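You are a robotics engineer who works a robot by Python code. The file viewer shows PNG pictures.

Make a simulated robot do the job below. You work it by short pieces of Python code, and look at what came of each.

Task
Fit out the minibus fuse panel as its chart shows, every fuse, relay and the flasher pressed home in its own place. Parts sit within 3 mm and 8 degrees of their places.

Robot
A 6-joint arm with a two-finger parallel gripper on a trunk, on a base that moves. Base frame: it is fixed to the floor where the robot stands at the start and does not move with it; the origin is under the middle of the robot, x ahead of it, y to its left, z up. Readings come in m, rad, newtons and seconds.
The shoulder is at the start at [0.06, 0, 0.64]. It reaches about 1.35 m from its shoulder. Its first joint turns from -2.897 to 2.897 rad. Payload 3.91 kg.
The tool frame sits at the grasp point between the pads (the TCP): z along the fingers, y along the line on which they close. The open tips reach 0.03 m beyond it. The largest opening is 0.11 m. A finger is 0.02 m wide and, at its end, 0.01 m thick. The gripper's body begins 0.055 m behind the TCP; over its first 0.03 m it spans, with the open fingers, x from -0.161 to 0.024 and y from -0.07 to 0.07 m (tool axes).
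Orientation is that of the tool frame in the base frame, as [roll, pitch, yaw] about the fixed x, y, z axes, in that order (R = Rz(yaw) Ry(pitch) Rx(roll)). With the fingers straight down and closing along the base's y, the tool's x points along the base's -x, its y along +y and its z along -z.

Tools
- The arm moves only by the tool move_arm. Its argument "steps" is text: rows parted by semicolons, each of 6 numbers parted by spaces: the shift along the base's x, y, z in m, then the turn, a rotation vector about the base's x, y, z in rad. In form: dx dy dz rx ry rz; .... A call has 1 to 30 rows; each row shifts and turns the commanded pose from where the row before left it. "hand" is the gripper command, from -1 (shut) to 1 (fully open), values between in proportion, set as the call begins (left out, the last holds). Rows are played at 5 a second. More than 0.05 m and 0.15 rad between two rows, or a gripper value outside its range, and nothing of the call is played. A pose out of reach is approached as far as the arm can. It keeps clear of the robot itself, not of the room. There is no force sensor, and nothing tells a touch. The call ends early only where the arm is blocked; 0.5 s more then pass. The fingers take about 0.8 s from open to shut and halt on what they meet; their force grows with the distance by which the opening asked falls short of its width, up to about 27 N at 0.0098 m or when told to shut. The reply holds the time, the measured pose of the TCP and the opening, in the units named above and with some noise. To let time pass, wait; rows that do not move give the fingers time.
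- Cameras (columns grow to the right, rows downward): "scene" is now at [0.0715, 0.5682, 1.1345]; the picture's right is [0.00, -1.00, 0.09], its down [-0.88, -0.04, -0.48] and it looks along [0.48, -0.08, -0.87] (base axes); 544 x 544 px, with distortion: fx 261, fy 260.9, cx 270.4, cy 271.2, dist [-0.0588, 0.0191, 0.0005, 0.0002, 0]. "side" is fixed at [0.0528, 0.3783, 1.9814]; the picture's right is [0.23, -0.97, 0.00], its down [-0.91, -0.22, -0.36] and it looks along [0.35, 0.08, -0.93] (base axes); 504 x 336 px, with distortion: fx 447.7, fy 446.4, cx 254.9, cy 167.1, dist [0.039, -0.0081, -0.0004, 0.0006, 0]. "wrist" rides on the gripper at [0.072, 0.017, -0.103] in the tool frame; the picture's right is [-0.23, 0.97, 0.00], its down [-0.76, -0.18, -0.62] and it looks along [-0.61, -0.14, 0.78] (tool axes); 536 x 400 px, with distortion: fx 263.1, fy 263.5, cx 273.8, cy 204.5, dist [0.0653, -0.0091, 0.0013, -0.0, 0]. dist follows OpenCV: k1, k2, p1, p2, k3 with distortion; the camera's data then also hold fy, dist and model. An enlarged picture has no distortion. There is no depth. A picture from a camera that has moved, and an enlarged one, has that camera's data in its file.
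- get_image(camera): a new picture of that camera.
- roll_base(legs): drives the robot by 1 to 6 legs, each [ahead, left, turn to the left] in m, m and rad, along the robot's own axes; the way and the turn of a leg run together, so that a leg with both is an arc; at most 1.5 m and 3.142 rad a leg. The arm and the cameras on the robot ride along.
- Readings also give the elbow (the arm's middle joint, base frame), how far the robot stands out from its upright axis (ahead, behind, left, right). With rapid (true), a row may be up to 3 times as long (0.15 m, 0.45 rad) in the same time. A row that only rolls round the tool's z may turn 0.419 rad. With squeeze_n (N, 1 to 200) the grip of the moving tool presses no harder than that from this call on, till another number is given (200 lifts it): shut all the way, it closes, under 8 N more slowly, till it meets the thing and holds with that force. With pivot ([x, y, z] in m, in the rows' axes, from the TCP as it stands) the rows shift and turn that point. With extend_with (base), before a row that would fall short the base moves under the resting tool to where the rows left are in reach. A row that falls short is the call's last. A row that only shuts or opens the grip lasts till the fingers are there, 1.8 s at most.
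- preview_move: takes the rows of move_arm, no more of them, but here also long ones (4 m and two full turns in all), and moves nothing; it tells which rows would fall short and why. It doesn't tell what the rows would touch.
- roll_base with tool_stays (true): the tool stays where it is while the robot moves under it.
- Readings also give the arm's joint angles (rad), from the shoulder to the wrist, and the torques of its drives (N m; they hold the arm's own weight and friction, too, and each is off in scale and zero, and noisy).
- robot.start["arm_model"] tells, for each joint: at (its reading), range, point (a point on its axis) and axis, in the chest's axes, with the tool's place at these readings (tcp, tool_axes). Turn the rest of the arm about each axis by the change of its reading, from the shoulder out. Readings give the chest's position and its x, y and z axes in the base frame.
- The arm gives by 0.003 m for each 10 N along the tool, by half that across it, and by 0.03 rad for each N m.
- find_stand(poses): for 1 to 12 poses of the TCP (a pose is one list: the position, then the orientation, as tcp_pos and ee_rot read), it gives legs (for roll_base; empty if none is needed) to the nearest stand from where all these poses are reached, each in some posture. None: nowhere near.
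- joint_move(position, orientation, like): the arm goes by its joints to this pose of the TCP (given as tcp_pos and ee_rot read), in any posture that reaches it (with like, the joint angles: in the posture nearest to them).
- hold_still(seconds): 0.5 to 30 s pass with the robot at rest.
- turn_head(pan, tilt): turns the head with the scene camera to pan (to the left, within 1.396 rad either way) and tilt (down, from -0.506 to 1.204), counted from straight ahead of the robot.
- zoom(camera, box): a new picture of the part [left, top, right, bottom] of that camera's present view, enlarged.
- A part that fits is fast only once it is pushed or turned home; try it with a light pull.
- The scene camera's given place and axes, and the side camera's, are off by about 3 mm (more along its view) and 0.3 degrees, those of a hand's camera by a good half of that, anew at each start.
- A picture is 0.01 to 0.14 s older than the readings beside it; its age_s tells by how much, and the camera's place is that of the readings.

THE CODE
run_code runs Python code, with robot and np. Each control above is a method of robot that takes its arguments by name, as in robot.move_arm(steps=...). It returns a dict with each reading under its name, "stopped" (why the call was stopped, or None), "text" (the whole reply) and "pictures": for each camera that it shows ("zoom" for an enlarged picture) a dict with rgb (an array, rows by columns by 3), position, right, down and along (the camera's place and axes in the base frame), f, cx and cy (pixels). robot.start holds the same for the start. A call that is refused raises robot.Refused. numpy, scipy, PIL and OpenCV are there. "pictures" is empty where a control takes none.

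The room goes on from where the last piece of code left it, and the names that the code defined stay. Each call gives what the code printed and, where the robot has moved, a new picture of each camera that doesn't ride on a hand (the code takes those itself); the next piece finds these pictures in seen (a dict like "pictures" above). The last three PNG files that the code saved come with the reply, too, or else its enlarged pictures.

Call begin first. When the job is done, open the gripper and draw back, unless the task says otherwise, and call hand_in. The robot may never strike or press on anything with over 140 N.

Request:
begin()

```text
The code runs in /workdir/runs/start0.
t: 0.0
tcp_pos: [-0.0784, 0.5743, 1.0713]
ee_rot: [-3.139, 0.0, -3.141]
opening: 0.1101
joint angles: [-1.81, -0.009, 0.0, 1.581, 0.0, 1.567, 1.81]
joint torques: [-3.11, -26.65, -3.56, -24.56, 0.31, 0.09, -0.25]
elbow: [0.0488, 0.0409, 1.2306]
robot x, y, heading: [-0.0, 0.0021, 0.004]
stands out: [0.305, 0.305, 0.644, 0.305]
chest position: [0.0611, 0.0022, 0.6402]
chest axes: [[1.0, 0.0, -0.0005], [0.0, 1.0, -0.002], [0.0005, 0.002, 1.0]]
head pan, tilt: [-0.089, -0.499]
at 0 s; pictures: scene, side
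```

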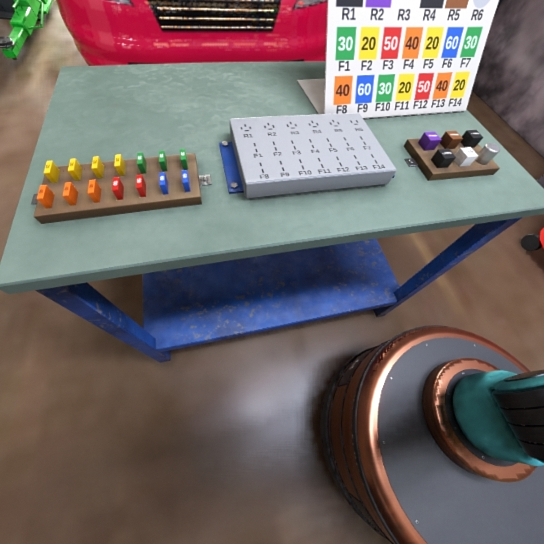

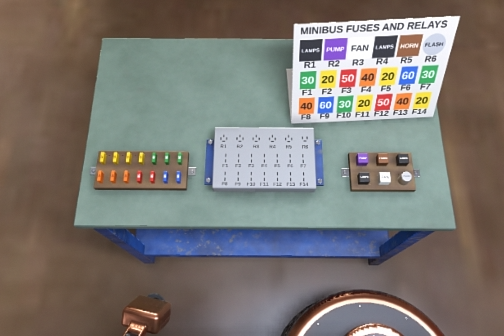

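```python
import pprint
s=robot.start
pprint.pprint({k:v for k,v in s.items() if k not in('pictures',)})
for k,p in s['pictures'].items(): print(k,{a:b for a,b in p.items() if a!='rgb'})
z1=robot.zoom(camera='side',box=[280,5,470,135])
z2=robot.zoom(camera='side',box=[195,115,335,205])
z3=robot.zoom(camera='side',box=[335,135,430,205])
print({a:b for a,b in z3['pictures']['zoom'].items() if a!='rgb'}, z3['pictures']['zoom']['rgb'].shape)
```

```text
{'arm_model': {'at': [-1.80938,
                      -0.00873,
                      0.0,
                      1.58214,
                      -0.00017,
                      1.56713,
                      1.80921],
               'axis': [[0.0005, 0.002, -1.0],
                        [-0.9717, -0.2364, -0.0009],
                        [0.0, 0.0, 0.0],
                        [-0.9717, -0.2364, -0.0009],
                        [-0.2364, 0.9717, -0.0008],
                        [-0.9717, -0.2364, -0.0011],
                        [0.0004, 0.0031, -1.0]],
               'point': [[-0.0002, -0.001, -0.1494],
                         [-0.0003, -0.0013, 0.0006],
                         [0.0, -0.0031, 0.1784],
                         [-0.0103, 0.0375, 0.5938],
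                         [-0.0517, 0.2077, 0.6399],
                         [-0.1397, 0.5692, 0.6396],
                         [-0.1397, 0.5694, 0.5696]],
               'range': [[-2.86234, 2.86234],
                         [-1.46608, 2.05949],
                         [0.0, 0.0],
                         [0.03491, 2.56563],
                         [-2.86234, 2.86234],
                         [-2.00713, 2.00713],
                         [-3.00197, 3.00197]],
               'slides': [False, False, False, False, False, False, False],
               'tcp': [-0.1396, 0.5698, 0.4346],
               'tool_axes': [[-1.0, -0.0002, -0.0004],
                             [-0.0002, 1.0, 0.0031],
                             [0.0004, 0.0031, -1.0]]},
 'chest axes': [[1.0, 0.0, -0.0005], [0.0, 1.0, -0.002], [0.0005, 0.002, 1.0]],
 'chest position': [0.0611, 0.0022, 0.6402],
 'ee_rot': [-3.139, 0.0, -3.141],
 'elbow': [0.0488, 0.0409, 1.2306],
 'head pan, tilt': [-0.089, -0.499],
 'joint angles': [-1.81, -0.009, 0.0, 1.581, 0.0, 1.567, 1.81],
 'joint torques': [-3.11, -26.65, -3.56, -24.56, 0.31, 0.09, -0.25],
 'opening': 0.1101,
 'robot x, y, heading': [-0.0, 0.0021, 0.004],
 'stands out': [0.305, 0.305, 0.644, 0.305],
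 'stopped': None,
 't': 0.0,
 'tcp_pos': [-0.0784, 0.5743, 1.0713],
 'text': 't: 0.0\n'
         'tcp_pos: [-0.0784, 0.5743, 1.0713]\n'
         'ee_rot: [-3.139, 0.0, -3.141]\n'
         'opening: 0.1101\n'
         'joint angles: [-1.81, -0.009, 0.0, 1.581, 0.0, 1.567, 1.81]\n'
         'joint torques: [-3.11, -26.65, -3.56, -24.56, 0.31, 0.09, -0.25]\n'
         'elbow: [0.0488, 0.0409, 1.2306]\n'
         'robot x, y, heading: [-0.0, 0.0021, 0.004]\n'
         'stands out: [0.305, 0.305, 0.644, 0.305]\n'
         'chest position: [0.0611, 0.0022, 0.6402]\n'
         'chest axes: [[1.0, 0.0, -0.0005], [0.0, 1.0, -0.002], [0.0005, '
         '0.002, 1.0]]\n'
         'head pan, tilt: [-0.089, -0.499]'}
scene {'position': array([0.0715, 0.5682, 1.1345]), 'right': array([ 3.00e-04, -9.96e-01,  8.99e-02]), 'down': array([-0.8778, -0.0433, -0.477 ]), 'along': array([ 0.4789, -0.0788, -0.8743]), 'f': 261.0, 'cx': 270.4, 'cy': 271.2, 'fy': 260.9, 'dist': array([-0.0588,  0.0191,  0.0005,  0.0002,  0.    ]), 'model': 'radial', 'age_s': 0.041}
wrist {'position': array([-0.1497,  0.5911,  1.1734]), 'right': array([ 0.2275,  0.9738, -0.0027]), 'down': array([ 0.7615, -0.1762,  0.6237]), 'along': array([ 0.6069, -0.1439, -0.7817]), 'f': 263.1, 'cx': 273.8, 'cy': 204.5, 'fy': 263.5, 'dist': array([ 0.0653, -0.0091,  0.0013, -0.    ,  0.    ]), 'model': 'radial', 'age_s': 0.039}
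side {'position': array([0.0528, 0.3783, 1.9814]), 'right': array([ 0.2317, -0.9728,  0.    ]), 'down': array([-0.907 , -0.216 , -0.3615]), 'along': array([ 0.3517,  0.0838, -0.9324]), 'f': 447.7, 'cx': 254.9, 'cy': 167.1, 'fy': 446.4, 'dist': array([ 0.039 , -0.0081, -0.0004,  0.0006,  0.    ]), 'model': 'radial', 'age_s': 0.039}
{'position': array([0.0528, 0.3783, 1.9814]), 'right': array([ 0.2317, -0.9728,  0.    ]), 'down': array([-0.907 , -0.216 , -0.3615]), 'along': array([ 0.3517,  0.0838, -0.9324]), 'f': 2119.7, 'cx': -349.1, 'cy': 151.9, 'age_s': 0.039} (332, 504, 3)
at 0 s; pictures: 002_zoom.png, 003_zoom.png, 004_zoom.png
```

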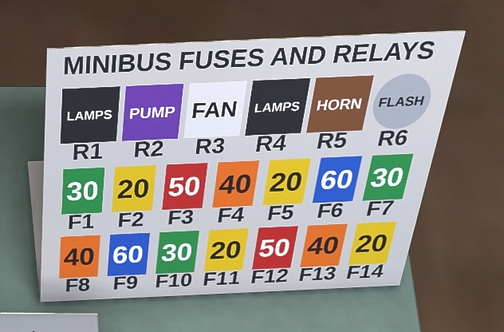

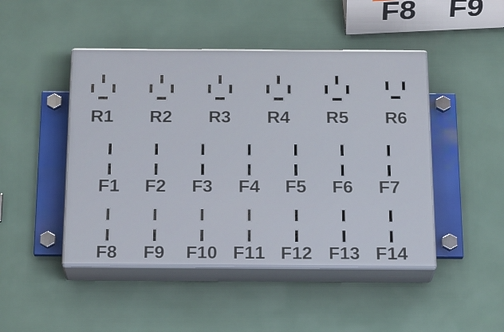

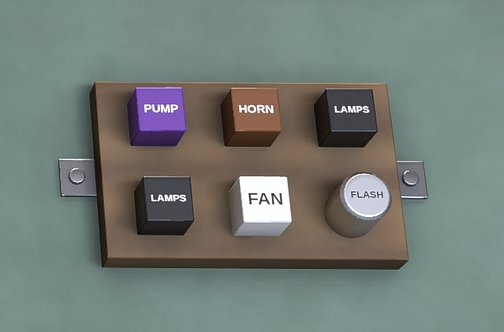

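```python
from PIL import Image
z4=robot.zoom(camera='side',box=[85,135,205,205])
Image.fromarray(z4['pictures']['zoom']['rgb']).save('a.png')
z5=robot.zoom(camera='scene',box=[25,130,225,240])
Image.fromarray(z5['pictures']['zoom']['rgb']).save('b.png')
w=robot.get_image(camera='wrist')
Image.fromarray(w['pictures']['wrist']['rgb']).save('w.png')
```

```text
at 0 s; pictures: a.png, b.png, w.png
```

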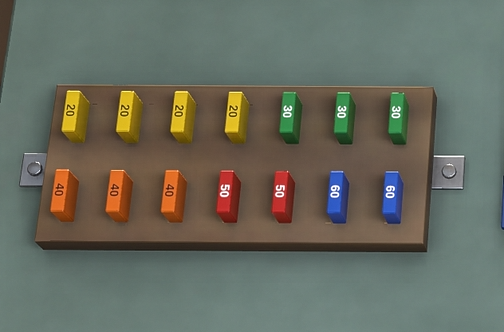

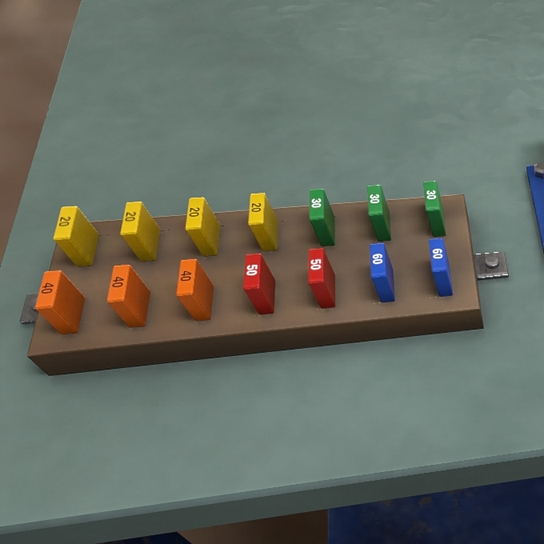

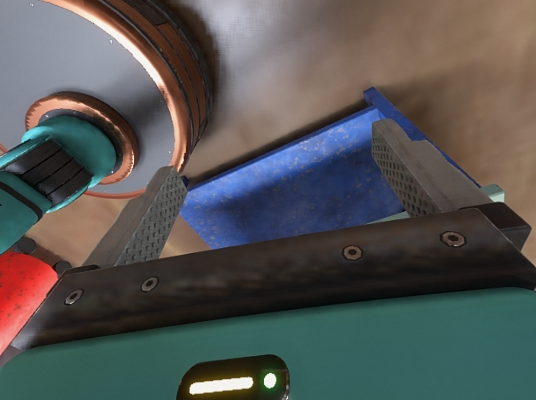

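```python
import cv2, numpy as np
from scipy.spatial.transform import Rotation as Rot
np.set_printoptions(precision=4,suppress=True,linewidth=160)
def Kof(p): return np.array([[p['f'],0,p['cx']],[0,p.get('fy',p['f']),p['cy']],[0,0,1.]])
def Rof(p):
    M=np.array([p['right'],p['down'],p['along']],float).T
    u,_,vt=np.linalg.svd(M); return u@vt
def ray(p,uv):
    uv=np.array(uv,float).reshape(-1,1,2)
    d=p.get('dist',None)
    n=cv2.undistortPointsIter(uv,Kof(p),None if d is None else np.array(d,float),None,None,(3,50,1e-9)).reshape(-1,2)
    v=np.c_[n,np.ones(len(n))]@Rof(p).T
    v/=np.linalg.norm(v,axis=1)[:,None]
    return v[0] if len(v)==1 else v
def onz(p,uv,z):
    v=ray(p,uv); o=np.array(p['position'])
    if v.ndim==1: return o+v*(z-o[2])/v[2]
    return o+v*((z-o[2])/v[:,2])[:,None]
def proj(p,X):
    X=np.array(X,float).reshape(-1,3)
    c=(X-np.array(p['position']))@Rof(p)
    d=p.get('dist',None)
    uv,_=cv2.projectPoints(c,np.zeros(3),np.zeros(3),Kof(p),np.zeros(5) if d is None else np.array(d,float))
    return uv.reshape(-1,2)
def tri(obs):
    A=np.zeros((3,3));b=np.zeros(3)
    for p,uv in obs:
        v=ray(p,uv);M=np.eye(3)-np.outer(v,v);A+=M;b+=M@np.array(p['position'])
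    X=np.linalg.solve(A,b)
    return X,[float(np.linalg.norm(proj(p,X)[0]-uv).round(2)) for p,uv in obs]
SC=s['pictures']['scene'];SD=s['pictures']['side']
Z2=z2['pictures']['zoom'];Z3=z3['pictures']['zoom'];Z4=z4['pictures']['zoom'];Z5=z5['pictures']['zoom']
print('fuse 20 left',tri([(Z4,(73,110)),(Z5,(67,221))]))
print('fuse 60 right',tri([(Z4,(393,191)),(Z5,(438,254))]))
print('tray near left',tri([(Z4,(36,241)),(Z5,(27,356))]))
print('tray near right',tri([(Z4,(428,243)),(Z5,(481,309))]))
print('panel far left',tri([(Z2,(72,49)),(SC,(230,119))]))
print('panel near left',tri([(Z2,(63,265)),(SC,(246,184))]))
print('panel near right',tri([(Z2,(436,269)),(SC,(396,171))]))
print('flash',tri([(Z3,(366,195)),(SC,(492,149))]))
print('pump',tri([(Z3,(160,108)),(SC,(431,135))]))
print('table near right',tri([(SD,(456,228)),(SC,(560,207))]))
print('table far left',tri([(SD,(103,39)),(SC,(61,67))]))
print('chart low left',tri([(SD,(296,123)),(SC,(324,114))]))
print('chart low right',tri([(SD,(431,117)),(SC,(466,110))]))
```

```text
fuse 20 left (array([0.4198, 0.9036, 0.8251]), [2.51, 3.14])
fuse 60 right (array([0.4157, 0.6816, 0.8229]), [2.05, 2.2])
tray near left (array([0.333 , 0.9049, 0.8025]), [3.2, 4.22])
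tray near right (array([0.3936, 0.655 , 0.7995]), [2.39, 2.49])
panel far left (array([0.5795, 0.6211, 0.828 ]), [0.1, 0.04])
panel near left (array([0.4047, 0.5809, 0.8238]), [0.11, 0.05])
panel near right (array([0.4651, 0.3055, 0.8275]), [0.83, 0.33])
flash (array([0.5515, 0.0747, 0.8387]), [3.25, 0.89])
pump (array([0.5819, 0.1985, 0.8342]), [1.36, 0.37])
table near right (array([ 0.452, -0.083,  0.79 ]), [1.64, 2.16])
table far left (array([0.8183, 1.0612, 0.787 ]), [0.5, 0.73])
chart low left (array([0.6634, 0.4075, 0.8053]), [3.1, 3.98])
chart low right (array([0.7682, 0.018 , 0.8042]), [0.62, 0.69])
at 0 s; pictures: none, as the robot has not moved
```

```python
def rows2s(rows): return '; '.join(' '.join('%.6f'%x for x in r) for r in rows)
r=robot.move_arm(steps=rows2s([[0.04,0,0.02,0,0,0]]*4))
print(r['text'])
for k,p in r['pictures'].items(): print(k,{a:b for a,b in p.items() if a!='rgb'})
z=robot.zoom(camera='side',box=[60,200,260,336])
```

```text
t: 2.1
tcp_pos: [0.0807, 0.574, 1.1518]
ee_rot: [-3.139, -0.002, -3.141]
opening: 0.1101
joint angles: [-1.538, -0.016, 0.0, 1.442, 0.0, 1.716, 1.538]
joint torques: [-2.89, -25.87, -3.97, -24.56, 0.25, 0.04, -0.17]
elbow: [0.0595, 0.0369, 1.2332]
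joints allow a turn about the tool's z of: [1.396, -4.538]
robot x, y, heading: [-0.0, 0.0021, 0.004]
stands out: [0.305, 0.305, 0.644, 0.305]
chest position: [0.0614, 0.0021, 0.6402]
chest axes: [[1.0, -0.0001, -0.001], [0.0001, 1.0, -0.0019], [0.001, 0.0019, 1.0]]
head pan, tilt: [-0.089, -0.499]
at 2 s; pictures: scene, side, 009_zoom.png
```

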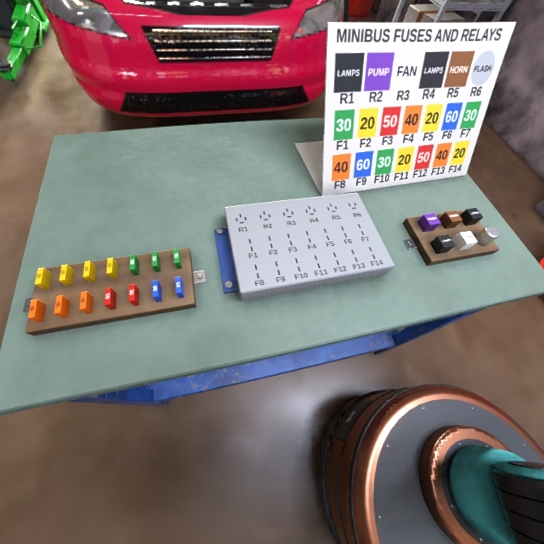

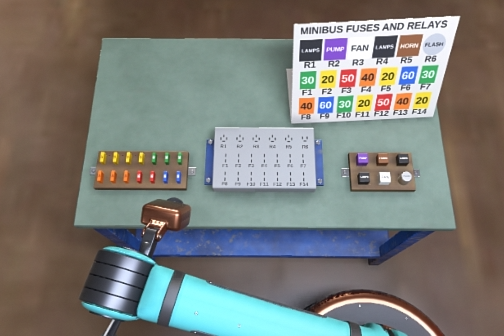

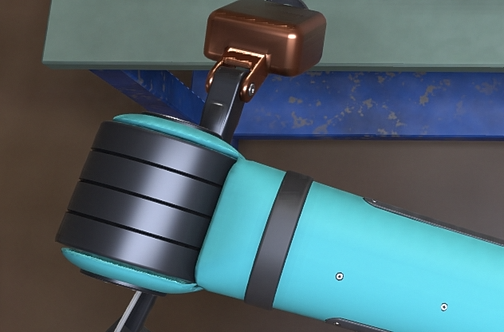

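```python
S1=seen['scene']
print({a:b for a,b in S1.items() if a!='rgb'})
TH=np.deg2rad(13.0)
def uvz(X): 
    X=np.array(X);c,s_=np.cos(TH),np.sin(TH); return np.array([c*X[...,0]+s_*X[...,1],-s_*X[...,0]+c*X[...,1],X[...,2]]).T
for n,a,b in [('tl',(297,23),(328,22)),('tr',(460,16),(516,22)),('bl',(295,123),(322,194)),('br',(431,117),(468,175))]:
    X,e=tri([(SD,a),(S1,b)]);print(n,X,uvz(X),e)
r=robot.turn_head(pan=0,tilt=0.9)
print(r['text'])
for k,p in r['pictures'].items(): print(k,{a:b for a,b in p.items() if a!='rgb'})
```

```text
{'position': array([0.2307, 0.5676, 1.2148]), 'right': array([ 0.    , -0.9959,  0.0907]), 'down': array([-0.8782, -0.0434, -0.4764]), 'along': array([ 0.4784, -0.0796, -0.8745]), 'f': 261.0, 'cx': 270.4, 'cy': 271.2, 'fy': 260.9, 'dist': array([-0.0588,  0.0191,  0.0005,  0.0002,  0.    ]), 'model': 'radial', 'age_s': 0.035}
tl [0.8112 0.4514 1.0516] [0.892  0.2574 1.0516] [0.96, 1.46]
tr [0.9164 0.0549 1.0583] [ 0.9052 -0.1527  1.0583] [0.2, 0.25]
bl [0.672  0.4056 0.7853] [0.746  0.244  0.7853] [1.4, 1.8]
br [0.7627 0.0201 0.811 ] [ 0.7477 -0.152   0.811 ] [0.95, 1.08]
t: 3.9
tcp_pos: [0.0806, 0.5741, 1.1517]
ee_rot: [-3.139, -0.002, -3.141]
opening: 0.1101
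joint angles: [-1.536, -0.016, 0.0, 1.442, 0.0, 1.716, 1.536]
joint torques: [-2.71, -25.55, -3.59, -24.27, 0.32, 0.1, -0.22]
elbow: [0.0595, 0.0369, 1.2332]
robot x, y, heading: [-0.0, 0.0021, 0.004]
stands out: [0.305, 0.305, 0.644, 0.305]
chest position: [0.0614, 0.0022, 0.6402]
chest axes: [[1.0, 0.0, -0.001], [0.0, 1.0, -0.002], [0.001, 0.002, 1.0]]
head pan, tilt: [-0.023, 0.545]
cut short: leg 1
at 4 s; pictures: scene, side
```

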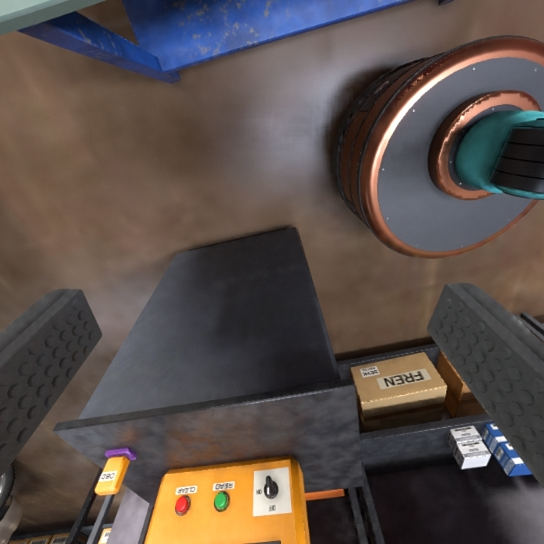

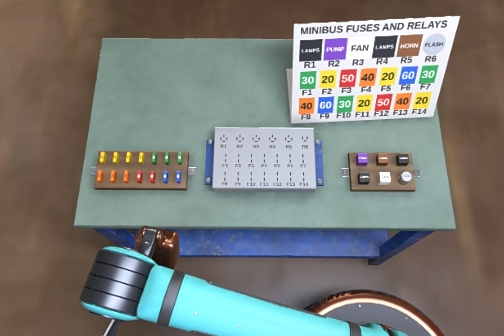

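```python
print(r['stopped'], r.keys())
S2=seen['scene']
print({a:b for a,b in S2.items() if a!='rgb'})
z=robot.zoom(camera='side',box=[60,200,260,336])
w=robot.get_image(camera='wrist')
Image.fromarray(w['pictures']['wrist']['rgb']).save('w.png')
Image.fromarray(z['pictures']['zoom']['rgb']).save('a.png')
```

```text
None dict_keys(['stopped', 'text', 't', 'tcp_pos', 'ee_rot', 'opening', 'joint angles', 'joint torques', 'elbow', 'robot x, y, heading', 'stands out', 'chest position', 'chest axes', 'head pan, tilt', 'cut short', 'pictures'])
{'position': array([0.1404, 0.5716, 1.1916]), 'right': array([ 0.0002, -0.9997,  0.025 ]), 'down': array([-0.8549,  0.0128,  0.5186]), 'along': array([-0.5187, -0.0215, -0.8547]), 'f': 261.0, 'cx': 270.4, 'cy': 271.2, 'fy': 260.9, 'dist': array([-0.0588,  0.0191,  0.0005,  0.0002,  0.    ]), 'model': 'radial', 'age_s': 0.043}
at 4 s; pictures: w.png, a.png
```

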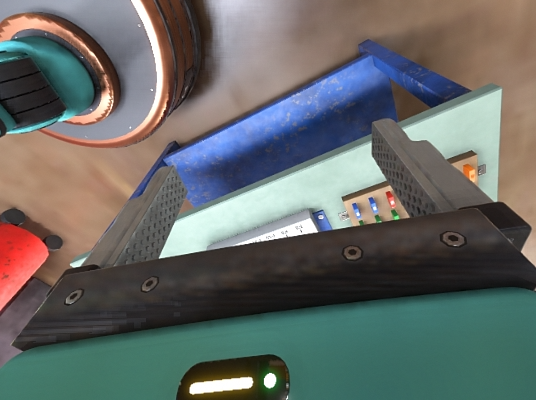

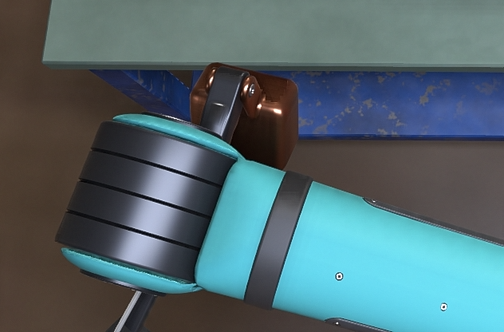

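```python
import pickle,os
LOG=[]
r=robot.turn_head(pan=0,tilt=0.42)
print(r['text'])
last=r
def Rm(rpy): return Rot.from_euler('xyz',rpy).as_matrix()
R0=np.diag([-1.,1,-1])
def Rz(a): return Rot.from_euler('z',a).as_matrix()
def xyz(u,v,z):
    c,s_=np.cos(TH),np.sin(TH); return np.array([c*u-s_*v,s_*u+c*v,z])
def cur(r=None):
    r=last if r is None else r
    return np.array(r['tcp_pos']),Rm(r['ee_rot'])
def mv(rows,**kw):
    global last
    r=robot.move_arm(steps=rows2s(rows),**kw); last=r
    LOG.append((r['t'],r['tcp_pos'],r['ee_rot'],r['opening'],r['joint torques']))
    if r['stopped'] or 'cut short' in r or 'short' in r['text'] or 'block' in r['text']: print('!!',r['stopped'],r['text'])
    return r
def rel(d,rv=(0,0,0),step=0.03,rstep=0.1,**kw):
    d=np.array(d,float);rv=np.array(rv,float)
    n=int(max(1,np.ceil(np.linalg.norm(d)/step),np.ceil(np.linalg.norm(rv)/rstep)))
    rows=[np.r_[d,rv]/n]*n
    while rows:
        r=mv(rows[:30],**kw); rows=rows[30:]
        if r['stopped']: break
    return r
def goto(P,R=None,**kw):
    p,Rc=cur()
    rv=np.zeros(3) if R is None else Rot.from_matrix(R@Rc.T).as_rotvec()
    return rel(np.array(P)-p,rv,**kw)
def save(p,n): Image.fromarray(p['rgb'] if isinstance(p,dict) else p).save(n)
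def shot(cam):
    global last
    r=robot.get_image(camera=cam); p=r['pictures'][cam]; p['tcp']=np.array(r['tcp_pos']) if 'tcp_pos' in r else None; p['rot']=r.get('ee_rot'); p['cam']=cam
    return p
RT=Rz(TH)@R0
r=goto(xyz(0.55,0.45,1.05),RT)
print(r['text'])
w=shot('wrist');save(w,'w.png');print({a:b for a,b in w.items() if a!='rgb'})
```

```text
t: 4.9
tcp_pos: [0.0806, 0.5741, 1.1517]
ee_rot: [-3.139, -0.002, -3.141]
opening: 0.1101
joint angles: [-1.536, -0.016, 0.0, 1.442, 0.0, 1.716, 1.536]
joint torques: [-2.95, -25.7, -3.51, -24.6, 0.26, -0.05, -0.26]
elbow: [0.0595, 0.0369, 1.2332]
robot x, y, heading: [-0.0, 0.0021, 0.004]
stands out: [0.305, 0.305, 0.644, 0.305]
chest position: [0.0614, 0.0022, 0.6402]
chest axes: [[1.0, 0.0, -0.001], [0.0, 1.0, -0.002], [0.001, 0.002, 1.0]]
head pan, tilt: [-0.002, 0.421]
t: 8.0
tcp_pos: [0.4334, 0.5617, 1.0515]
ee_rot: [-3.142, -0.003, -2.91]
opening: 0.1101
joint angles: [-0.984, 0.131, 0.0, 1.456, 0.002, 1.555, 0.754]
joint torques: [-3.17, -35.36, -3.8, -25.06, 0.32, -0.06, -0.22]
elbow: [0.1278, 0.1055, 1.2237]
joints allow a turn about the tool's z of: [2.094, -3.665]
robot x, y, heading: [-0.0, 0.0021, 0.004]
stands out: [0.552, 0.305, 0.632, 0.305]
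chest position: [0.0622, 0.0022, 0.6399]
chest axes: [[1.0, 0.0001, -0.0025], [-0.0001, 1.0, -0.0023], [0.0025, 0.0023, 1.0]]
head pan, tilt: [-0.002, 0.421]
{'position': array([0.3608, 0.5616, 1.1547]), 'right': array([-0.0016,  1.    , -0.0025]), 'down': array([0.7833, 0.0028, 0.6215]), 'along': array([ 0.6215, -0.001 , -0.7833]), 'f': 263.1, 'cx': 273.8, 'cy': 204.5, 'fy': 263.5, 'dist': array([ 0.0653, -0.0091,  0.0013, -0.    ,  0.    ]), 'model': 'radial', 'age_s': 0.055, 'tcp': None, 'rot': None, 'cam': 'wrist'}
at 8 s; pictures: scene, side, w.png
```

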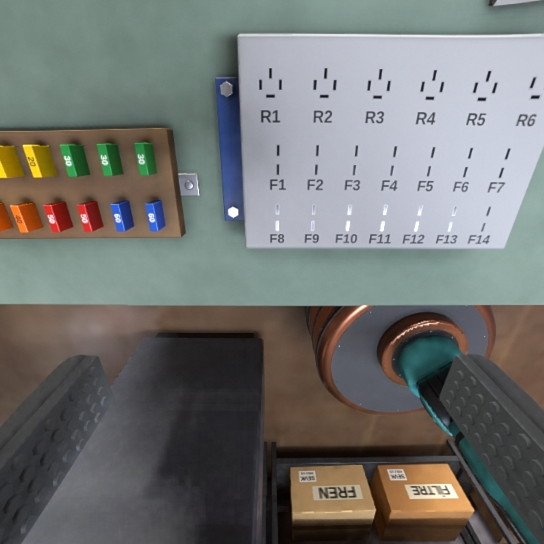

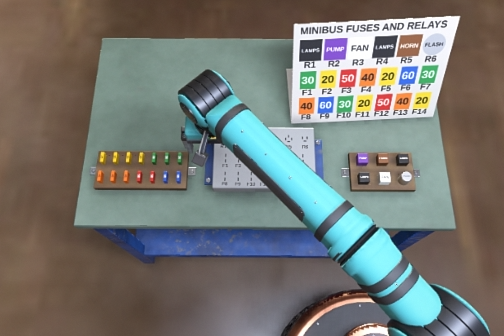

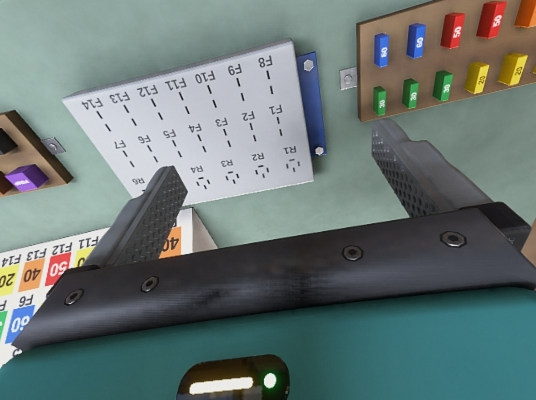

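```python
r=robot.get_image(camera='scene');print(r.keys(), r['text'])
for i in range(5):
    r=robot.hold_still(seconds=0.5); p=robot.get_image(camera='scene')['pictures']['scene']
    print(r['tcp_pos'],r['ee_rot'],r['opening'],p['position'],p['along'],p['right'])
last=r
def zoom(cam,box):
    r=robot.zoom(camera=cam,box=[int(round(b)) for b in box]); p=r['pictures']['zoom']; p['cam']=cam; return p
a=zoom('scene',[235,30,390,185]);save(a,'a.png')
b=zoom('scene',[230,5,544,265]);save(b,'b.png')
c=zoom('scene',[0,100,200,260]);save(c,'c.png')
print({k:v for k,v in a.items() if k!='rgb'},a['rgb'].shape,b['rgb'].shape)
```

```text
dict_keys(['stopped', 'text', 'taken', 'pictures']) taken
[0.4336, 0.5617, 1.0512] [-3.14, -0.001, -2.912] 0.1101 [0.5032 0.5777 1.0887] [-0.3992 -0.0955 -0.9119] [ 0.227  -0.9739  0.0027]
[0.4335, 0.5617, 1.0513] [-3.14, -0.001, -2.912] 0.1101 [0.5031 0.5777 1.0887] [-0.3991 -0.0955 -0.9119] [ 0.2269 -0.9739  0.0026]
[0.4335, 0.5618, 1.0512] [-3.14, -0.001, -2.912] 0.1101 [0.5031 0.5777 1.0887] [-0.3991 -0.0955 -0.9119] [ 0.227  -0.9739  0.0027]
[0.4335, 0.5618, 1.0512] [-3.14, -0.001, -2.912] 0.1101 [0.5031 0.5777 1.0887] [-0.3991 -0.0955 -0.9119] [ 0.227  -0.9739  0.0026]
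[0.4335, 0.5618, 1.0513] [-3.14, -0.001, -2.912] 0.1101 [0.5031 0.5777 1.0887] [-0.3991 -0.0955 -0.9119] [ 0.227  -0.9739  0.0026]
{'position': array([0.5031, 0.5777, 1.0887]), 'right': array([ 0.227 , -0.9739,  0.0026]), 'down': array([-0.8884, -0.2059,  0.4103]), 'along': array([-0.3991, -0.0955, -0.9119]), 'f': 858.0, 'cx': 127.3, 'cy': 829.6, 'age_s': 0.053, 'cam': 'scene'} (544, 544, 3) (544, 544, 3)
at 11 s; pictures: scene, side, a.png, b.png, c.png
```

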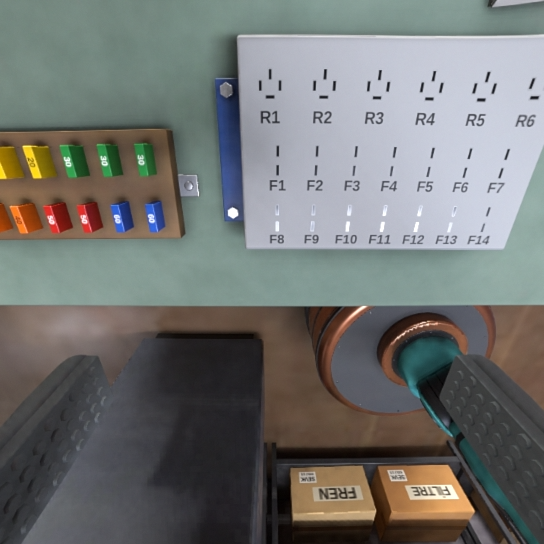

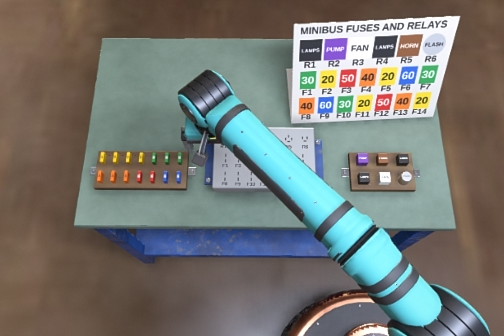

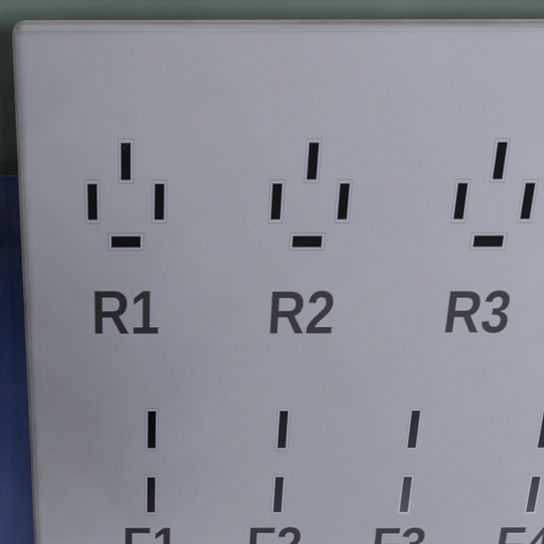

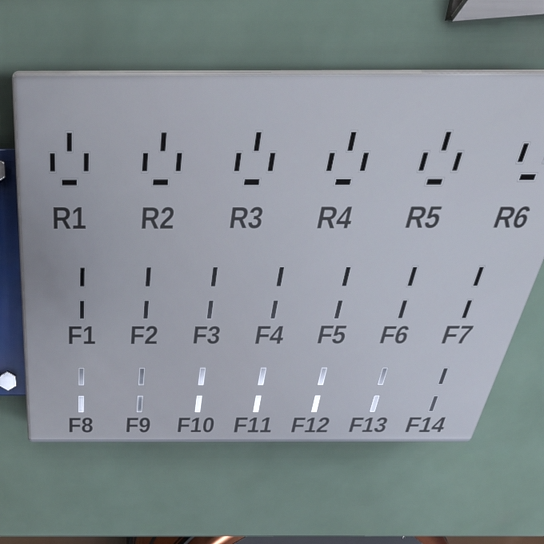

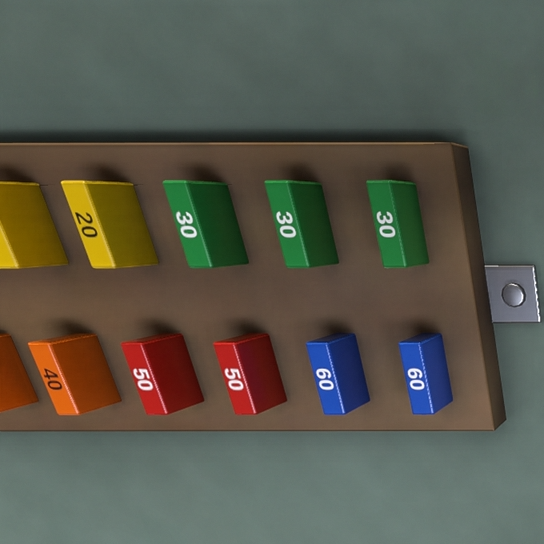

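```python
def rect(p,u0,u1,v0,v1,z,res=0.0004):
    # image: up = +u, left = +v
    us=np.arange(u1,u0,-res);vs=np.arange(v1,v0,-res)
    U,V=np.meshgrid(us,vs,indexing='ij')
    X=xyz(U.ravel(),V.ravel(),np.full(U.size,z)).T
    uv=fproj(p,X).reshape(U.shape+(2,)).astype(np.float32)
    return cv2.remap(p['rgb'],uv[...,0],uv[...,1],cv2.INTER_CUBIC),us,vs
def fproj(p,X):
    X=np.array(X,float).reshape(-1,3)
    c=(X-np.array(p['position']))@Rof(p)
    x=c[:,0]/c[:,2];y=c[:,1]/c[:,2]
    d=p.get('dist',None)
    if d is not None:
        r2=x*x+y*y;k=1+d[0]*r2+d[1]*r2*r2+d[4]*r2**3
        x,y=x*k+2*d[2]*x*y+d[3]*(r2+2*x*x),y*k+d[2]*(r2+2*y*y)+2*d[3]*x*y
    o=np.c_[p['f']*x+p['cx'],p.get('fy',p['f'])*y+p['cy']]
    o[c[:,2]<=0]=-1e4
    return o
proj=fproj
im,us,vs=rect(b,0.51,0.73,0.17,0.49,0.825);save(im,'a.png')
im2,_,_=rect(Z2,0.51,0.73,0.17,0.49,0.825);save(im2,'b.png')
def blobs(im,us,vs):
    g=cv2.cvtColor(im,cv2.COLOR_RGB2GRAY).astype(float)
    bg=cv2.medianBlur(g.astype(np.uint8),41).astype(float)
    m=(g<0.55*bg).astype(np.uint8)
    n,l,st,ce=cv2.connectedComponentsWithStats(m)
    res=us[0]-us[1]
    return [(us[0]-ce[i][1]*res,vs[0]-ce[i][0]*res,st[i][3]*res,st[i][2]*res) for i in range(1,n) if 40<st[i][4]<250 and st[i][4]>0.7*st[i][2]*st[i][3]]
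print(np.array(blobs(im,us,vs))); print(np.array(blobs(im2,us,vs)))
```

```text
[[0.6851 0.3095 0.0076 0.0024]
 [0.6855 0.2626 0.0072 0.0024]
 [0.6845 0.4498 0.0072 0.0024]
 [0.6846 0.403  0.0072 0.0024]
 [0.685  0.3564 0.0072 0.0024]
 [0.6808 0.2224 0.0076 0.002 ]
 [0.6764 0.4116 0.0076 0.002 ]
 [0.6765 0.3946 0.0076 0.0024]
 [0.6765 0.3648 0.0072 0.0024]
 [0.6766 0.3478 0.0072 0.0024]
 [0.6766 0.318  0.0072 0.002 ]
 [0.6768 0.301  0.0076 0.0024]
 [0.677  0.2712 0.0072 0.002 ]
 [0.677  0.2541 0.0072 0.0024]
 [0.6762 0.4582 0.0072 0.0024]
 [0.6762 0.4412 0.0072 0.002 ]
 [0.6706 0.2158 0.0024 0.0072]
 [0.6684 0.2626 0.0024 0.0072]
 [0.6679 0.4031 0.0024 0.0072]
 [0.6682 0.3563 0.0024 0.0076]
 [0.6682 0.3095 0.0024 0.0076]
 [0.6676 0.4497 0.002  0.0076]
 [0.6242 0.3695 0.0096 0.0024]
 [0.6244 0.3328 0.0092 0.002 ]
 [0.6246 0.2963 0.0092 0.0024]
 [0.6245 0.2596 0.0092 0.002 ]
 [0.6247 0.2228 0.0092 0.002 ]
 [0.6239 0.4424 0.0092 0.002 ]
 [0.624  0.406  0.0092 0.002 ]
 [0.6076 0.2596 0.0092 0.002 ]
 [0.6076 0.2228 0.0092 0.002 ]
 [0.607  0.4424 0.0088 0.002 ]
 [0.6072 0.406  0.0092 0.002 ]
 [0.6074 0.3694 0.0092 0.002 ]
 [0.6075 0.3328 0.0088 0.002 ]
 [0.6074 0.2962 0.0088 0.002 ]
 [0.5698 0.223  0.0088 0.0016]
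 [0.553  0.2229 0.0088 0.0016]]
[[0.6803 0.2652 0.0076 0.002 ]
 [0.6803 0.4494 0.0072 0.002 ]
 [0.6804 0.4034 0.0068 0.0016]
 [0.6803 0.3573 0.0072 0.002 ]
 [0.6804 0.3112 0.0068 0.002 ]
 [0.6758 0.2256 0.0072 0.002 ]
 [0.6758 0.2126 0.0072 0.0024]
 [0.672  0.4578 0.0068 0.0016]
 [0.672  0.441  0.0068 0.0016]
 [0.672  0.4118 0.0068 0.0016]
 [0.6721 0.395  0.0068 0.0024]
 [0.6722 0.3657 0.0072 0.002 ]
 [0.6721 0.349  0.0072 0.0024]
 [0.6722 0.3196 0.0072 0.002 ]
 [0.6722 0.3028 0.0072 0.002 ]
 [0.6722 0.2736 0.0072 0.002 ]
 [0.6722 0.2568 0.0072 0.002 ]
 [0.6656 0.2191 0.002  0.0076]
 [0.6638 0.3573 0.0024 0.0072]
 [0.6637 0.3114 0.0024 0.0072]
 [0.6636 0.2652 0.0024 0.0076]
 [0.6638 0.4494 0.002  0.0072]
 [0.6636 0.4033 0.002  0.0072]
 [0.6202 0.4064 0.0092 0.002 ]
 [0.6203 0.3344 0.0092 0.002 ]
 [0.6204 0.2984 0.0092 0.002 ]
 [0.6203 0.2624 0.0092 0.0024]
 [0.6206 0.2261 0.0092 0.0024]
 [0.6202 0.4424 0.0088 0.002 ]
 [0.6201 0.3704 0.0088 0.002 ]
 [0.6034 0.4424 0.0092 0.002 ]
 [0.6036 0.4064 0.0092 0.002 ]
 [0.6036 0.3704 0.0092 0.002 ]
 [0.6036 0.3344 0.0092 0.002 ]
 [0.6036 0.2984 0.0092 0.0024]
 [0.6036 0.2624 0.0092 0.002 ]
 [0.6036 0.2262 0.0092 0.0024]
 [0.5659 0.4425 0.0088 0.002 ]
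 [0.5661 0.4065 0.0088 0.002 ]
 [0.5662 0.2984 0.0088 0.002 ]
 [0.5662 0.2624 0.0088 0.002 ]
 [0.566  0.2264 0.0092 0.0024]
 [0.5495 0.4425 0.0088 0.002 ]
 [0.5492 0.4065 0.0092 0.002 ]
 [0.5494 0.3704 0.0088 0.002 ]
 [0.5493 0.3344 0.0088 0.002 ]
 [0.5493 0.2984 0.0092 0.002 ]
 [0.5494 0.2624 0.0088 0.002 ]
 [0.5492 0.2263 0.0088 0.002 ]
 [0.5327 0.1826 0.002  0.02  ]]
at 11 s; pictures: a.png, b.png
```

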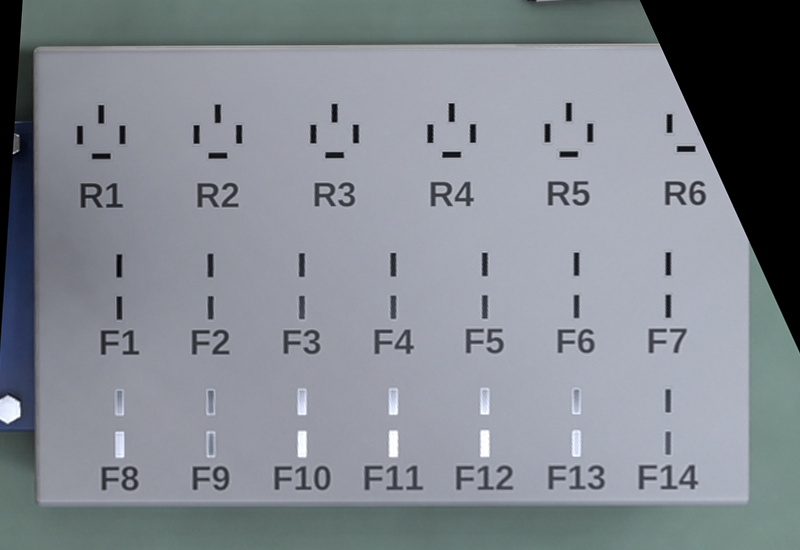

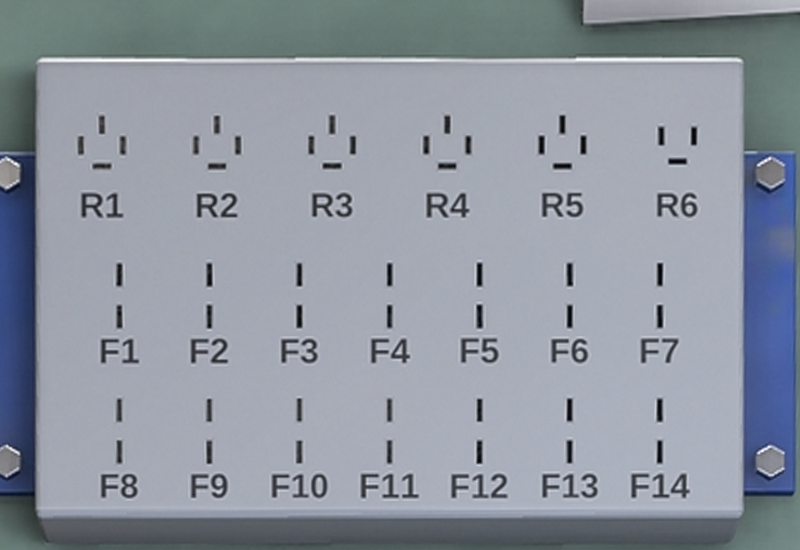

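```python
SZ={'scene':(544,544),'wrist':(536,400),'side':(504,336)}
def settle(t=0.5):
    global last
    last=robot.hold_still(seconds=t); return last
def shot(cam):
    p=robot.get_image(camera=cam)['pictures'][cam]; p['tcp'],p['R']=cur(); p['cam']=cam; p['q']=last['joint angles']; return p
def zoom(cam,box):
    p=robot.zoom(camera=cam,box=[int(round(b)) for b in box])['pictures']['zoom']; p['cam']=cam; p['tcp'],p['R']=cur(); p['q']=last['joint angles']; return p
def zoom_uv(cam,c,w):
    W,H=SZ[cam]; h=w*H/W
    x0=min(max(c[0]-w/2,0),W-w);y0=min(max(c[1]-h/2,0),H-h)
    return zoom(cam,[x0,y0,x0+w,y0+h])
CAL=[]
def calshot():
    settle()
    out=[]
    for cam in('scene','wrist'):
        p=shot(cam); out.append(p)
        for (u,v) in[(0.65,0.41),(0.65,0.27),(0.58,0.41),(0.58,0.27)]:
            c=proj(p,xyz(u,v,0.828))[0]
            if 0<c[0]<SZ[cam][0] and 0<c[1]<(SZ[cam][1] if cam=='scene' else 250):
                out.append(zoom_uv(cam,c,200))
    CAL.append(out); return out
def pose(yaw=0,tx=0,ty=0): return Rz(TH)@Rot.from_euler('xyz',[tx,ty,0]).as_matrix()@Rz(yaw)@R0
calshot()
for (u,v,z,yaw) in [(0.60,0.36,1.02,0),(0.62,0.38,0.95,0),(0.58,0.34,0.92,0)]:
    goto(xyz(u,v,z),pose(yaw)); o=calshot(); print(uvz(cur()[0]),len(o))
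save(o[0],'a.png');save([p for p in o if p['cam']=='wrist'][0],'w.png')
```

```text
[0.5999 0.3598 1.0185] 10
[0.6202 0.3804 0.9512] 10
[0.5796 0.3393 0.9203] 10
at 16 s; pictures: scene, side, a.png, w.png
```

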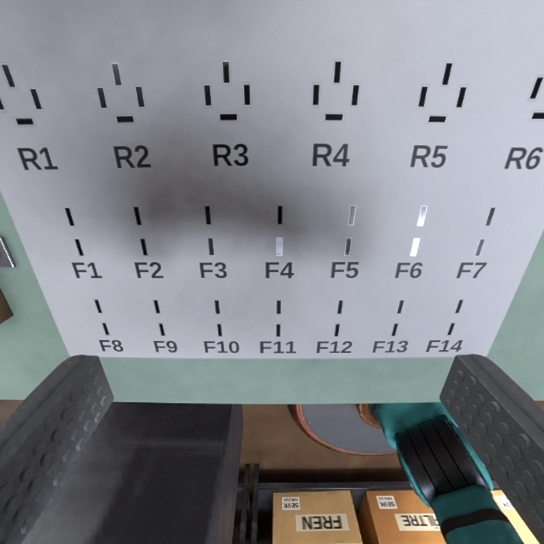

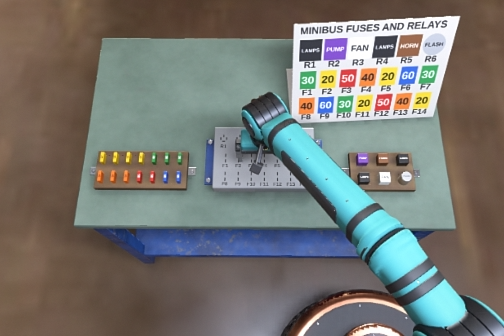

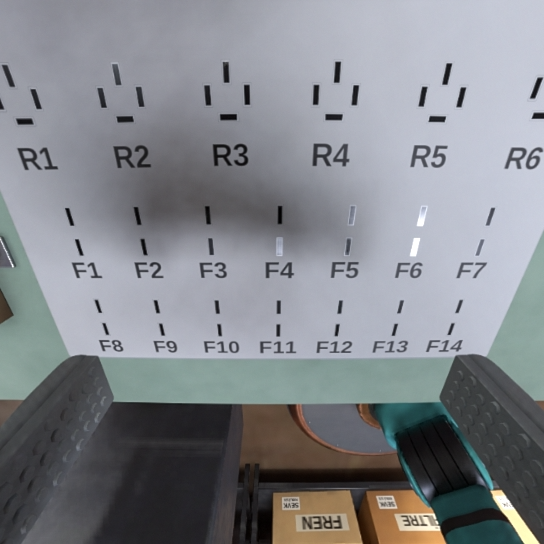

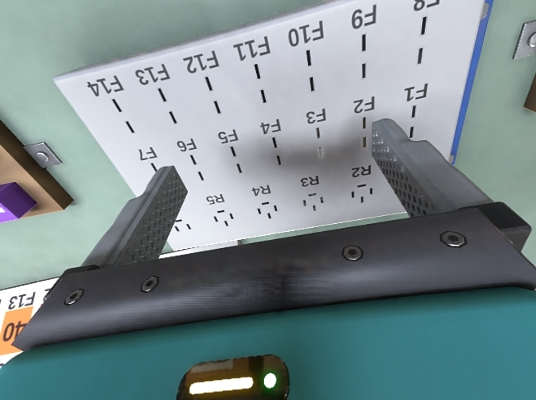

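```python
goto(xyz(0.60,0.38,0.96),pose(0))
for (u,v,z,yaw,tx,ty) in [(0.60,0.38,0.96,-0.8,0,0),(0.60,0.38,0.95,-1.57,0,0),(0.60,0.36,0.97,0,0.2,0),(0.60,0.36,0.97,0,-0.2,0),(0.60,0.36,0.97,0,0,-0.25),(0.60,0.36,0.95,0.8,0,0),(0.60,0.32,0.94,1.57,0,0),(0.60,0.34,0.95,2.4,0,0),(0.60,0.34,0.95,3.14,0,0)]:
    goto(xyz(u,v,z),pose(yaw,tx,ty)); o=calshot(); print(uvz(cur()[0]),len(o))
    if yaw==1.57: save(zoom('side',[190,80,330,200]),'a.png')
save(zoom('side',[190,80,330,200]),'b.png')
```

```text
[0.5999 0.3791 0.9594] 10
[0.6001 0.38   0.9501] 10
[0.6006 0.3602 0.9697] 10
[0.6003 0.36   0.9703] 10
[0.5985 0.3594 0.9699] 10
[0.6014 0.3591 0.9503] 10
[0.5992 0.3206 0.938 ] 10
[0.6003 0.3401 0.9519] 9
[0.5996 0.3408 0.9489] 10
at 41 s; pictures: scene, side, a.png, b.png
```

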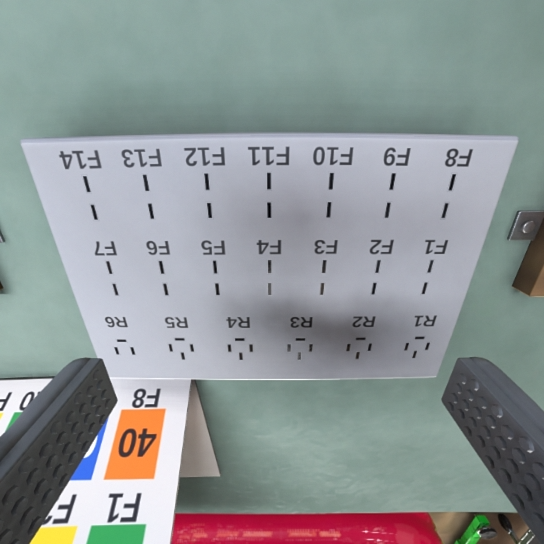

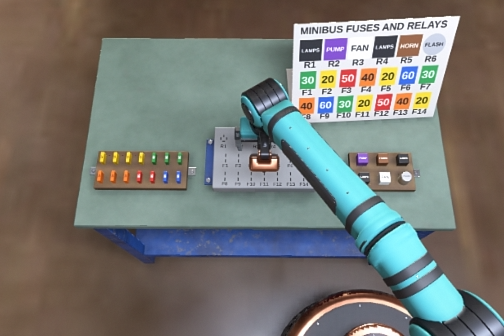

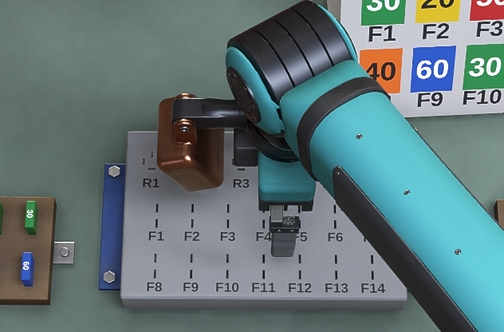

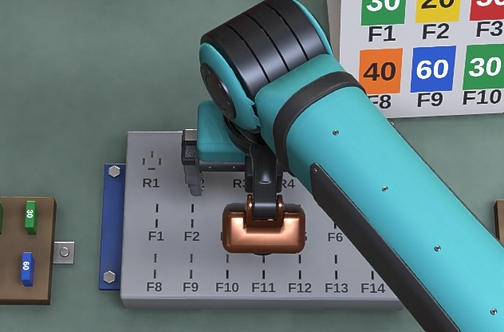

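```python
from scipy.optimize import least_squares
def slots(L):
    fp,fr,fb,rp,rr,rb,xa,xb,xc=L
    S=[]
    for row in range(2):
        for i in range(7):
            for sg in(1,-1): S.append((-row*fr+sg*fb,(3-i)*fp,0.009,0.002))
    for i in range(5):
        b=(2.5-i)*rp
        S+= [(rr+rb,b,.0072,.002),(rr,b+rb,.0072,.002),(rr,b-rb,.0072,.002),(rr-rb,b,.002,.0072)]
    b=-2.5*rp
    S+=[(rr+xa,b+xb,.0072,.002),(rr+xa,b-xb,.0072,.002),(rr-xc,b,.002,.0072)]
    return np.array(S)
L0=np.array([0.036,0.054,0.0083,0.046,0.0602,0.0084,0.0038,0.0065,0.0064])
PP=np.r_[xyz(0.613,0.334,0.828),TH,0,0]
def pan2w(ab,PP_=None,h=0):
    PP_=PP if PP_ is None else PP_
    ab=np.atleast_2d(ab); Rp=Rz(PP_[3])@Rot.from_euler('xy',PP_[4:6]).as_matrix()
    return np.c_[ab[:,0],ab[:,1],np.full(len(ab),h)]@Rp.T+PP_[:3]
COR={'scene':np.zeros(6),'wrist':np.zeros(6),'side':np.zeros(6)}
def cor(p,C=None):
    C=COR[p['cam']] if C is None else C
    R=Rof(p);q=dict(p);q['position']=np.array(p['position'])+R@C[:3]
    R2=R@Rot.from_rotvec(C[3:6]).as_matrix();q['right'],q['down'],q['along']=R2.T
    return q
def rectp(p,a0,a1,b0,b1,h=0,res=0.0002,PP_=None):
    us=np.arange(a1,a0,-res);vs=np.arange(b1,b0,-res)
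    U,V=np.meshgrid(us,vs,indexing='ij')
    X=pan2w(np.c_[U.ravel(),V.ravel()],PP_,h)
    uv=fproj(p,X).reshape(U.shape+(2,)).astype(np.float32)
    H,W=p['rgb'].shape[:2]
    ok=(uv[...,0]>1)&(uv[...,0]<W-2)&(uv[...,1]>1)&(uv[...,1]<H-2)
    return cv2.remap(p['rgb'],uv[...,0],uv[...,1],cv2.INTER_LINEAR,borderMode=cv2.BORDER_REPLICATE),us,vs,ok
def detect(p,tol=0.005,res=0.0002):
    q=cor(p); im,us,vs,ok=rectp(q,-0.08,0.085,-0.14,0.14,res=res)
    g=cv2.cvtColor(im,cv2.COLOR_RGB2GRAY); bg=cv2.medianBlur(g,61).astype(float); g=g.astype(float)
    m=(g<0.62*bg).astype(np.uint8)
    n,l,st,ce=cv2.connectedComponentsWithStats(m)
    S=slots(L0);out=[]
    for i in range(1,n):
        x,y,w,h,A=st[i]
        if not(10e-6<A*res*res<30e-6) or A<0.6*w*h: continue
        k=5
        if y<k or x<k or not ok[y-k:y+h+k,x-k:x+w+k].all(): continue
        mm=cv2.dilate((l[y-k:y+h+k,x-k:x+w+k]==i).astype(np.uint8),np.ones((5,5),np.uint8))>0
        gg=g[y-k:y+h+k,x-k:x+w+k];bb=bg[y-k:y+h+k,x-k:x+w+k]
        if gg.shape!=(h+2*k,w+2*k) or bb.mean()<70: continue
        lo=np.percentile(gg[mm],25)
        wt=np.clip((0.85*bb-gg)/(0.85*bb-lo*1.15-3),0,1)*mm
        if wt.sum()<10: continue
        yy,xx=np.mgrid[y-k:y+h+k,x-k:x+w+k]
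        a=us[0]-(wt*yy).sum()/wt.sum()*res;b=vs[0]-(wt*xx).sum()/wt.sum()*res
        d=np.hypot(S[:,0]-a,S[:,1]-b);j=d.argmin()
        if d[j]<tol and abs(h*res-S[j,2])<0.0011 and abs(w*res-S[j,3])<0.0011:
            out.append((j,proj(q,pan2w([a,b]))[0]))
    return out
OBS=[]
for k,o in enumerate(CAL):
    for p in o:
        if 'dist' in p: continue
        d=detect(p)
        if len(d)>2: OBS.append((k,p,np.array([j for j,_ in d]),np.array([uv for _,uv in d])))
print([(k,p['cam'][0],len(j)) for k,p,j,uv in OBS])
def resid(x,OBS):
    PP_=x[:6];C={'scene':x[6:12],'wrist':x[12:18]};S=slots(x[18:27]);X=pan2w(S[:,:2],PP_);o=[]
    for k,p,j,uv in OBS:
        q=cor(p,C[p['cam']]);dep=(X[j]-q['position'])@q['along']
        o.append((proj(q,X[j])-uv)*dep[:,None]/q['f']*1000)
    return o
x0=np.r_[PP,COR['scene'],COR['wrist'],L0]
f=least_squares(lambda x:np.concatenate(resid(x,OBS)).ravel(),x0,loss='soft_l1',f_scale=0.2,x_scale=0.001)
x=f.x;print(x[:6],uvz(x[:3]),np.rad2deg(x[3]));print(x[6:12],x[12:18]);print(x[18:]*1000)
for (k,p,j,uv),e in zip(OBS,resid(x,OBS)): print(k,p['cam'],len(j),e.mean(0).round(2),e.std(0).round(2))
```

```text
[(0, 's', 20), (0, 's', 25), (0, 's', 8), (0, 's', 12), (0, 'w', 6), (0, 'w', 4), (1, 's', 19), (1, 's', 13), (1, 's', 14), (1, 's', 7), (1, 'w', 3), (1, 'w', 9), (1, 'w', 8), (2, 's', 16), (2, 's', 11), (2, 's', 11), (2, 's', 11), (3, 's', 12), (3, 's', 10), (3, 's', 12), (3, 's', 8), (4, 's', 16), (4, 's', 6), (4, 's', 13), (4, 's', 5), (4, 'w', 3), (6, 's', 16), (6, 's', 8), (6, 's', 11), (6, 's', 8), (6, 'w', 5), (6, 'w', 3), (6, 'w', 11), (6, 'w', 9), (7, 's', 15), (7, 's', 11), (7, 's', 10), (7, 's', 8), (7, 'w', 5), (8, 's', 17), (8, 's', 11), (8, 's', 13), (8, 's', 5), (9, 'w', 7), (10, 'w', 18), (10, 'w', 14), (10, 'w', 17), (10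, 'w', 13), (11, 's', 4), (11, 'w', 22), (11, 'w', 16), (11, 'w', 5), (12, 'w', 14), (12, 'w', 12)]
[ 0.5189  0.4656  0.821   0.226  -0.001   0.0006] [0.6103 0.337  0.821 ] 12.946129127486326
[-0.0016  0.0004  0.0085 -0.0045 -0.0048  0.0025] [ 0.0021  0.0001 -0.001   0.0001  0.0013  0.0014]
[35.9806 53.9412  8.3462 45.9732 59.9041  8.3087  3.6125  6.5102  6.4135]
0 scene 20 [ 0.   -0.05] [0.04 0.06]
0 scene 25 [-0.05 -0.01] [0.03 0.05]
0 scene 8 [-0.03 -0.05] [0.01 0.03]
0 scene 12 [-0.01 -0.01] [0.02 0.02]
0 wrist 6 [-0.06 -0.25] [0.04 0.04]
0 wrist 4 [-0.08 -0.28] [0.02 0.03]
1 scene 19 [0.03 0.01] [0.04 0.05]
1 scene 13 [-0.01  0.06] [0.03 0.05]
1 scene 14 [0.01 0.  ] [0.02 0.03]
1 scene 7 [ 0.04 -0.01] [0.01 0.04]
1 wrist 3 [0.16 0.09] [0.05 0.01]
1 wrist 9 [0.16 0.07] [0.07 0.01]
1 wrist 8 [0.02 0.12] [0.09 0.02]
2 scene 16 [0.03 0.03] [0.03 0.06]
2 scene 11 [0.01 0.07] [0.04 0.07]
2 scene 11 [0.03 0.02] [0.01 0.03]
2 scene 11 [0.06 0.05] [0.02 0.04]
3 scene 12 [-0.02 -0.01] [0.04 0.11]
3 scene 10 [0.02 0.08] [0.04 0.09]
3 scene 12 [-0.01  0.06] [0.02 0.02]
3 scene 8 [0.07 0.07] [0.03 0.04]
4 scene 16 [-0.51 -0.23] [0.04 0.04]
4 scene 6 [-0.47 -0.31] [0.05 0.05]
4 scene 13 [-0.53 -0.22] [0.02 0.02]
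4 scene 5 [-0.44 -0.26] [0.07 0.03]
4 wrist 3 [-2.96 -8.92] [0.47 0.58]
6 scene 16 [0.11 0.05] [0.03 0.05]
6 scene 8 [0.18 0.09] [0.04 0.06]
6 scene 11 [0.09 0.1 ] [0.02 0.02]
6 scene 8 [0.18 0.13] [0.04 0.02]
6 wrist 5 [ 0.19 -0.66] [0.04 0.05]
6 wrist 3 [ 0.24 -0.62] [0.04 0.01]
6 wrist 11 [ 0.18 -0.6 ] [0.06 0.09]
6 wrist 9 [ 0.28 -0.57] [0.05 0.08]
7 scene 15 [ 0.05 -0.01] [0.04 0.06]
7 scene 11 [-0.04  0.03] [0.04 0.05]
7 scene 10 [ 0.02 -0.06] [0.02 0.02]
7 scene 8 [-0.02 -0.06] [0.   0.02]
7 wrist 5 [-1.12  0.23] [0.14 0.07]
8 scene 17 [0.05 0.08] [0.05 0.06]
8 scene 11 [-0.07  0.07] [0.05 0.06]
8 scene 13 [0.04 0.02] [0.03 0.07]
8 scene 5 [-0.   -0.08] [0.02 0.02]
9 wrist 7 [-1.16  1.34] [0.16 0.1 ]
10 wrist 18 [ 0.04 -0.04] [0.07 0.08]
10 wrist 14 [-0.24 -0.07] [0.09 0.07]
10 wrist 17 [ 0.06 -0.06] [0.08 0.07]
10 wrist 13 [-0.14 -0.15] [0.07 0.07]
11 scene 4 [ 1.85 -8.98] [0.98 0.7 ]
11 wrist 22 [-0.06  0.83] [0.04 0.06]
11 wrist 16 [-0.08  0.86] [0.04 0.06]
11 wrist 5 [-0.06  0.94] [0.08 0.08]
12 wrist 14 [ 0.1  -0.12] [0.13 0.09]
12 wrist 12 [0.25 0.03] [0.08 0.03]
at 41 s; pictures: none, as the robot has not moved
```

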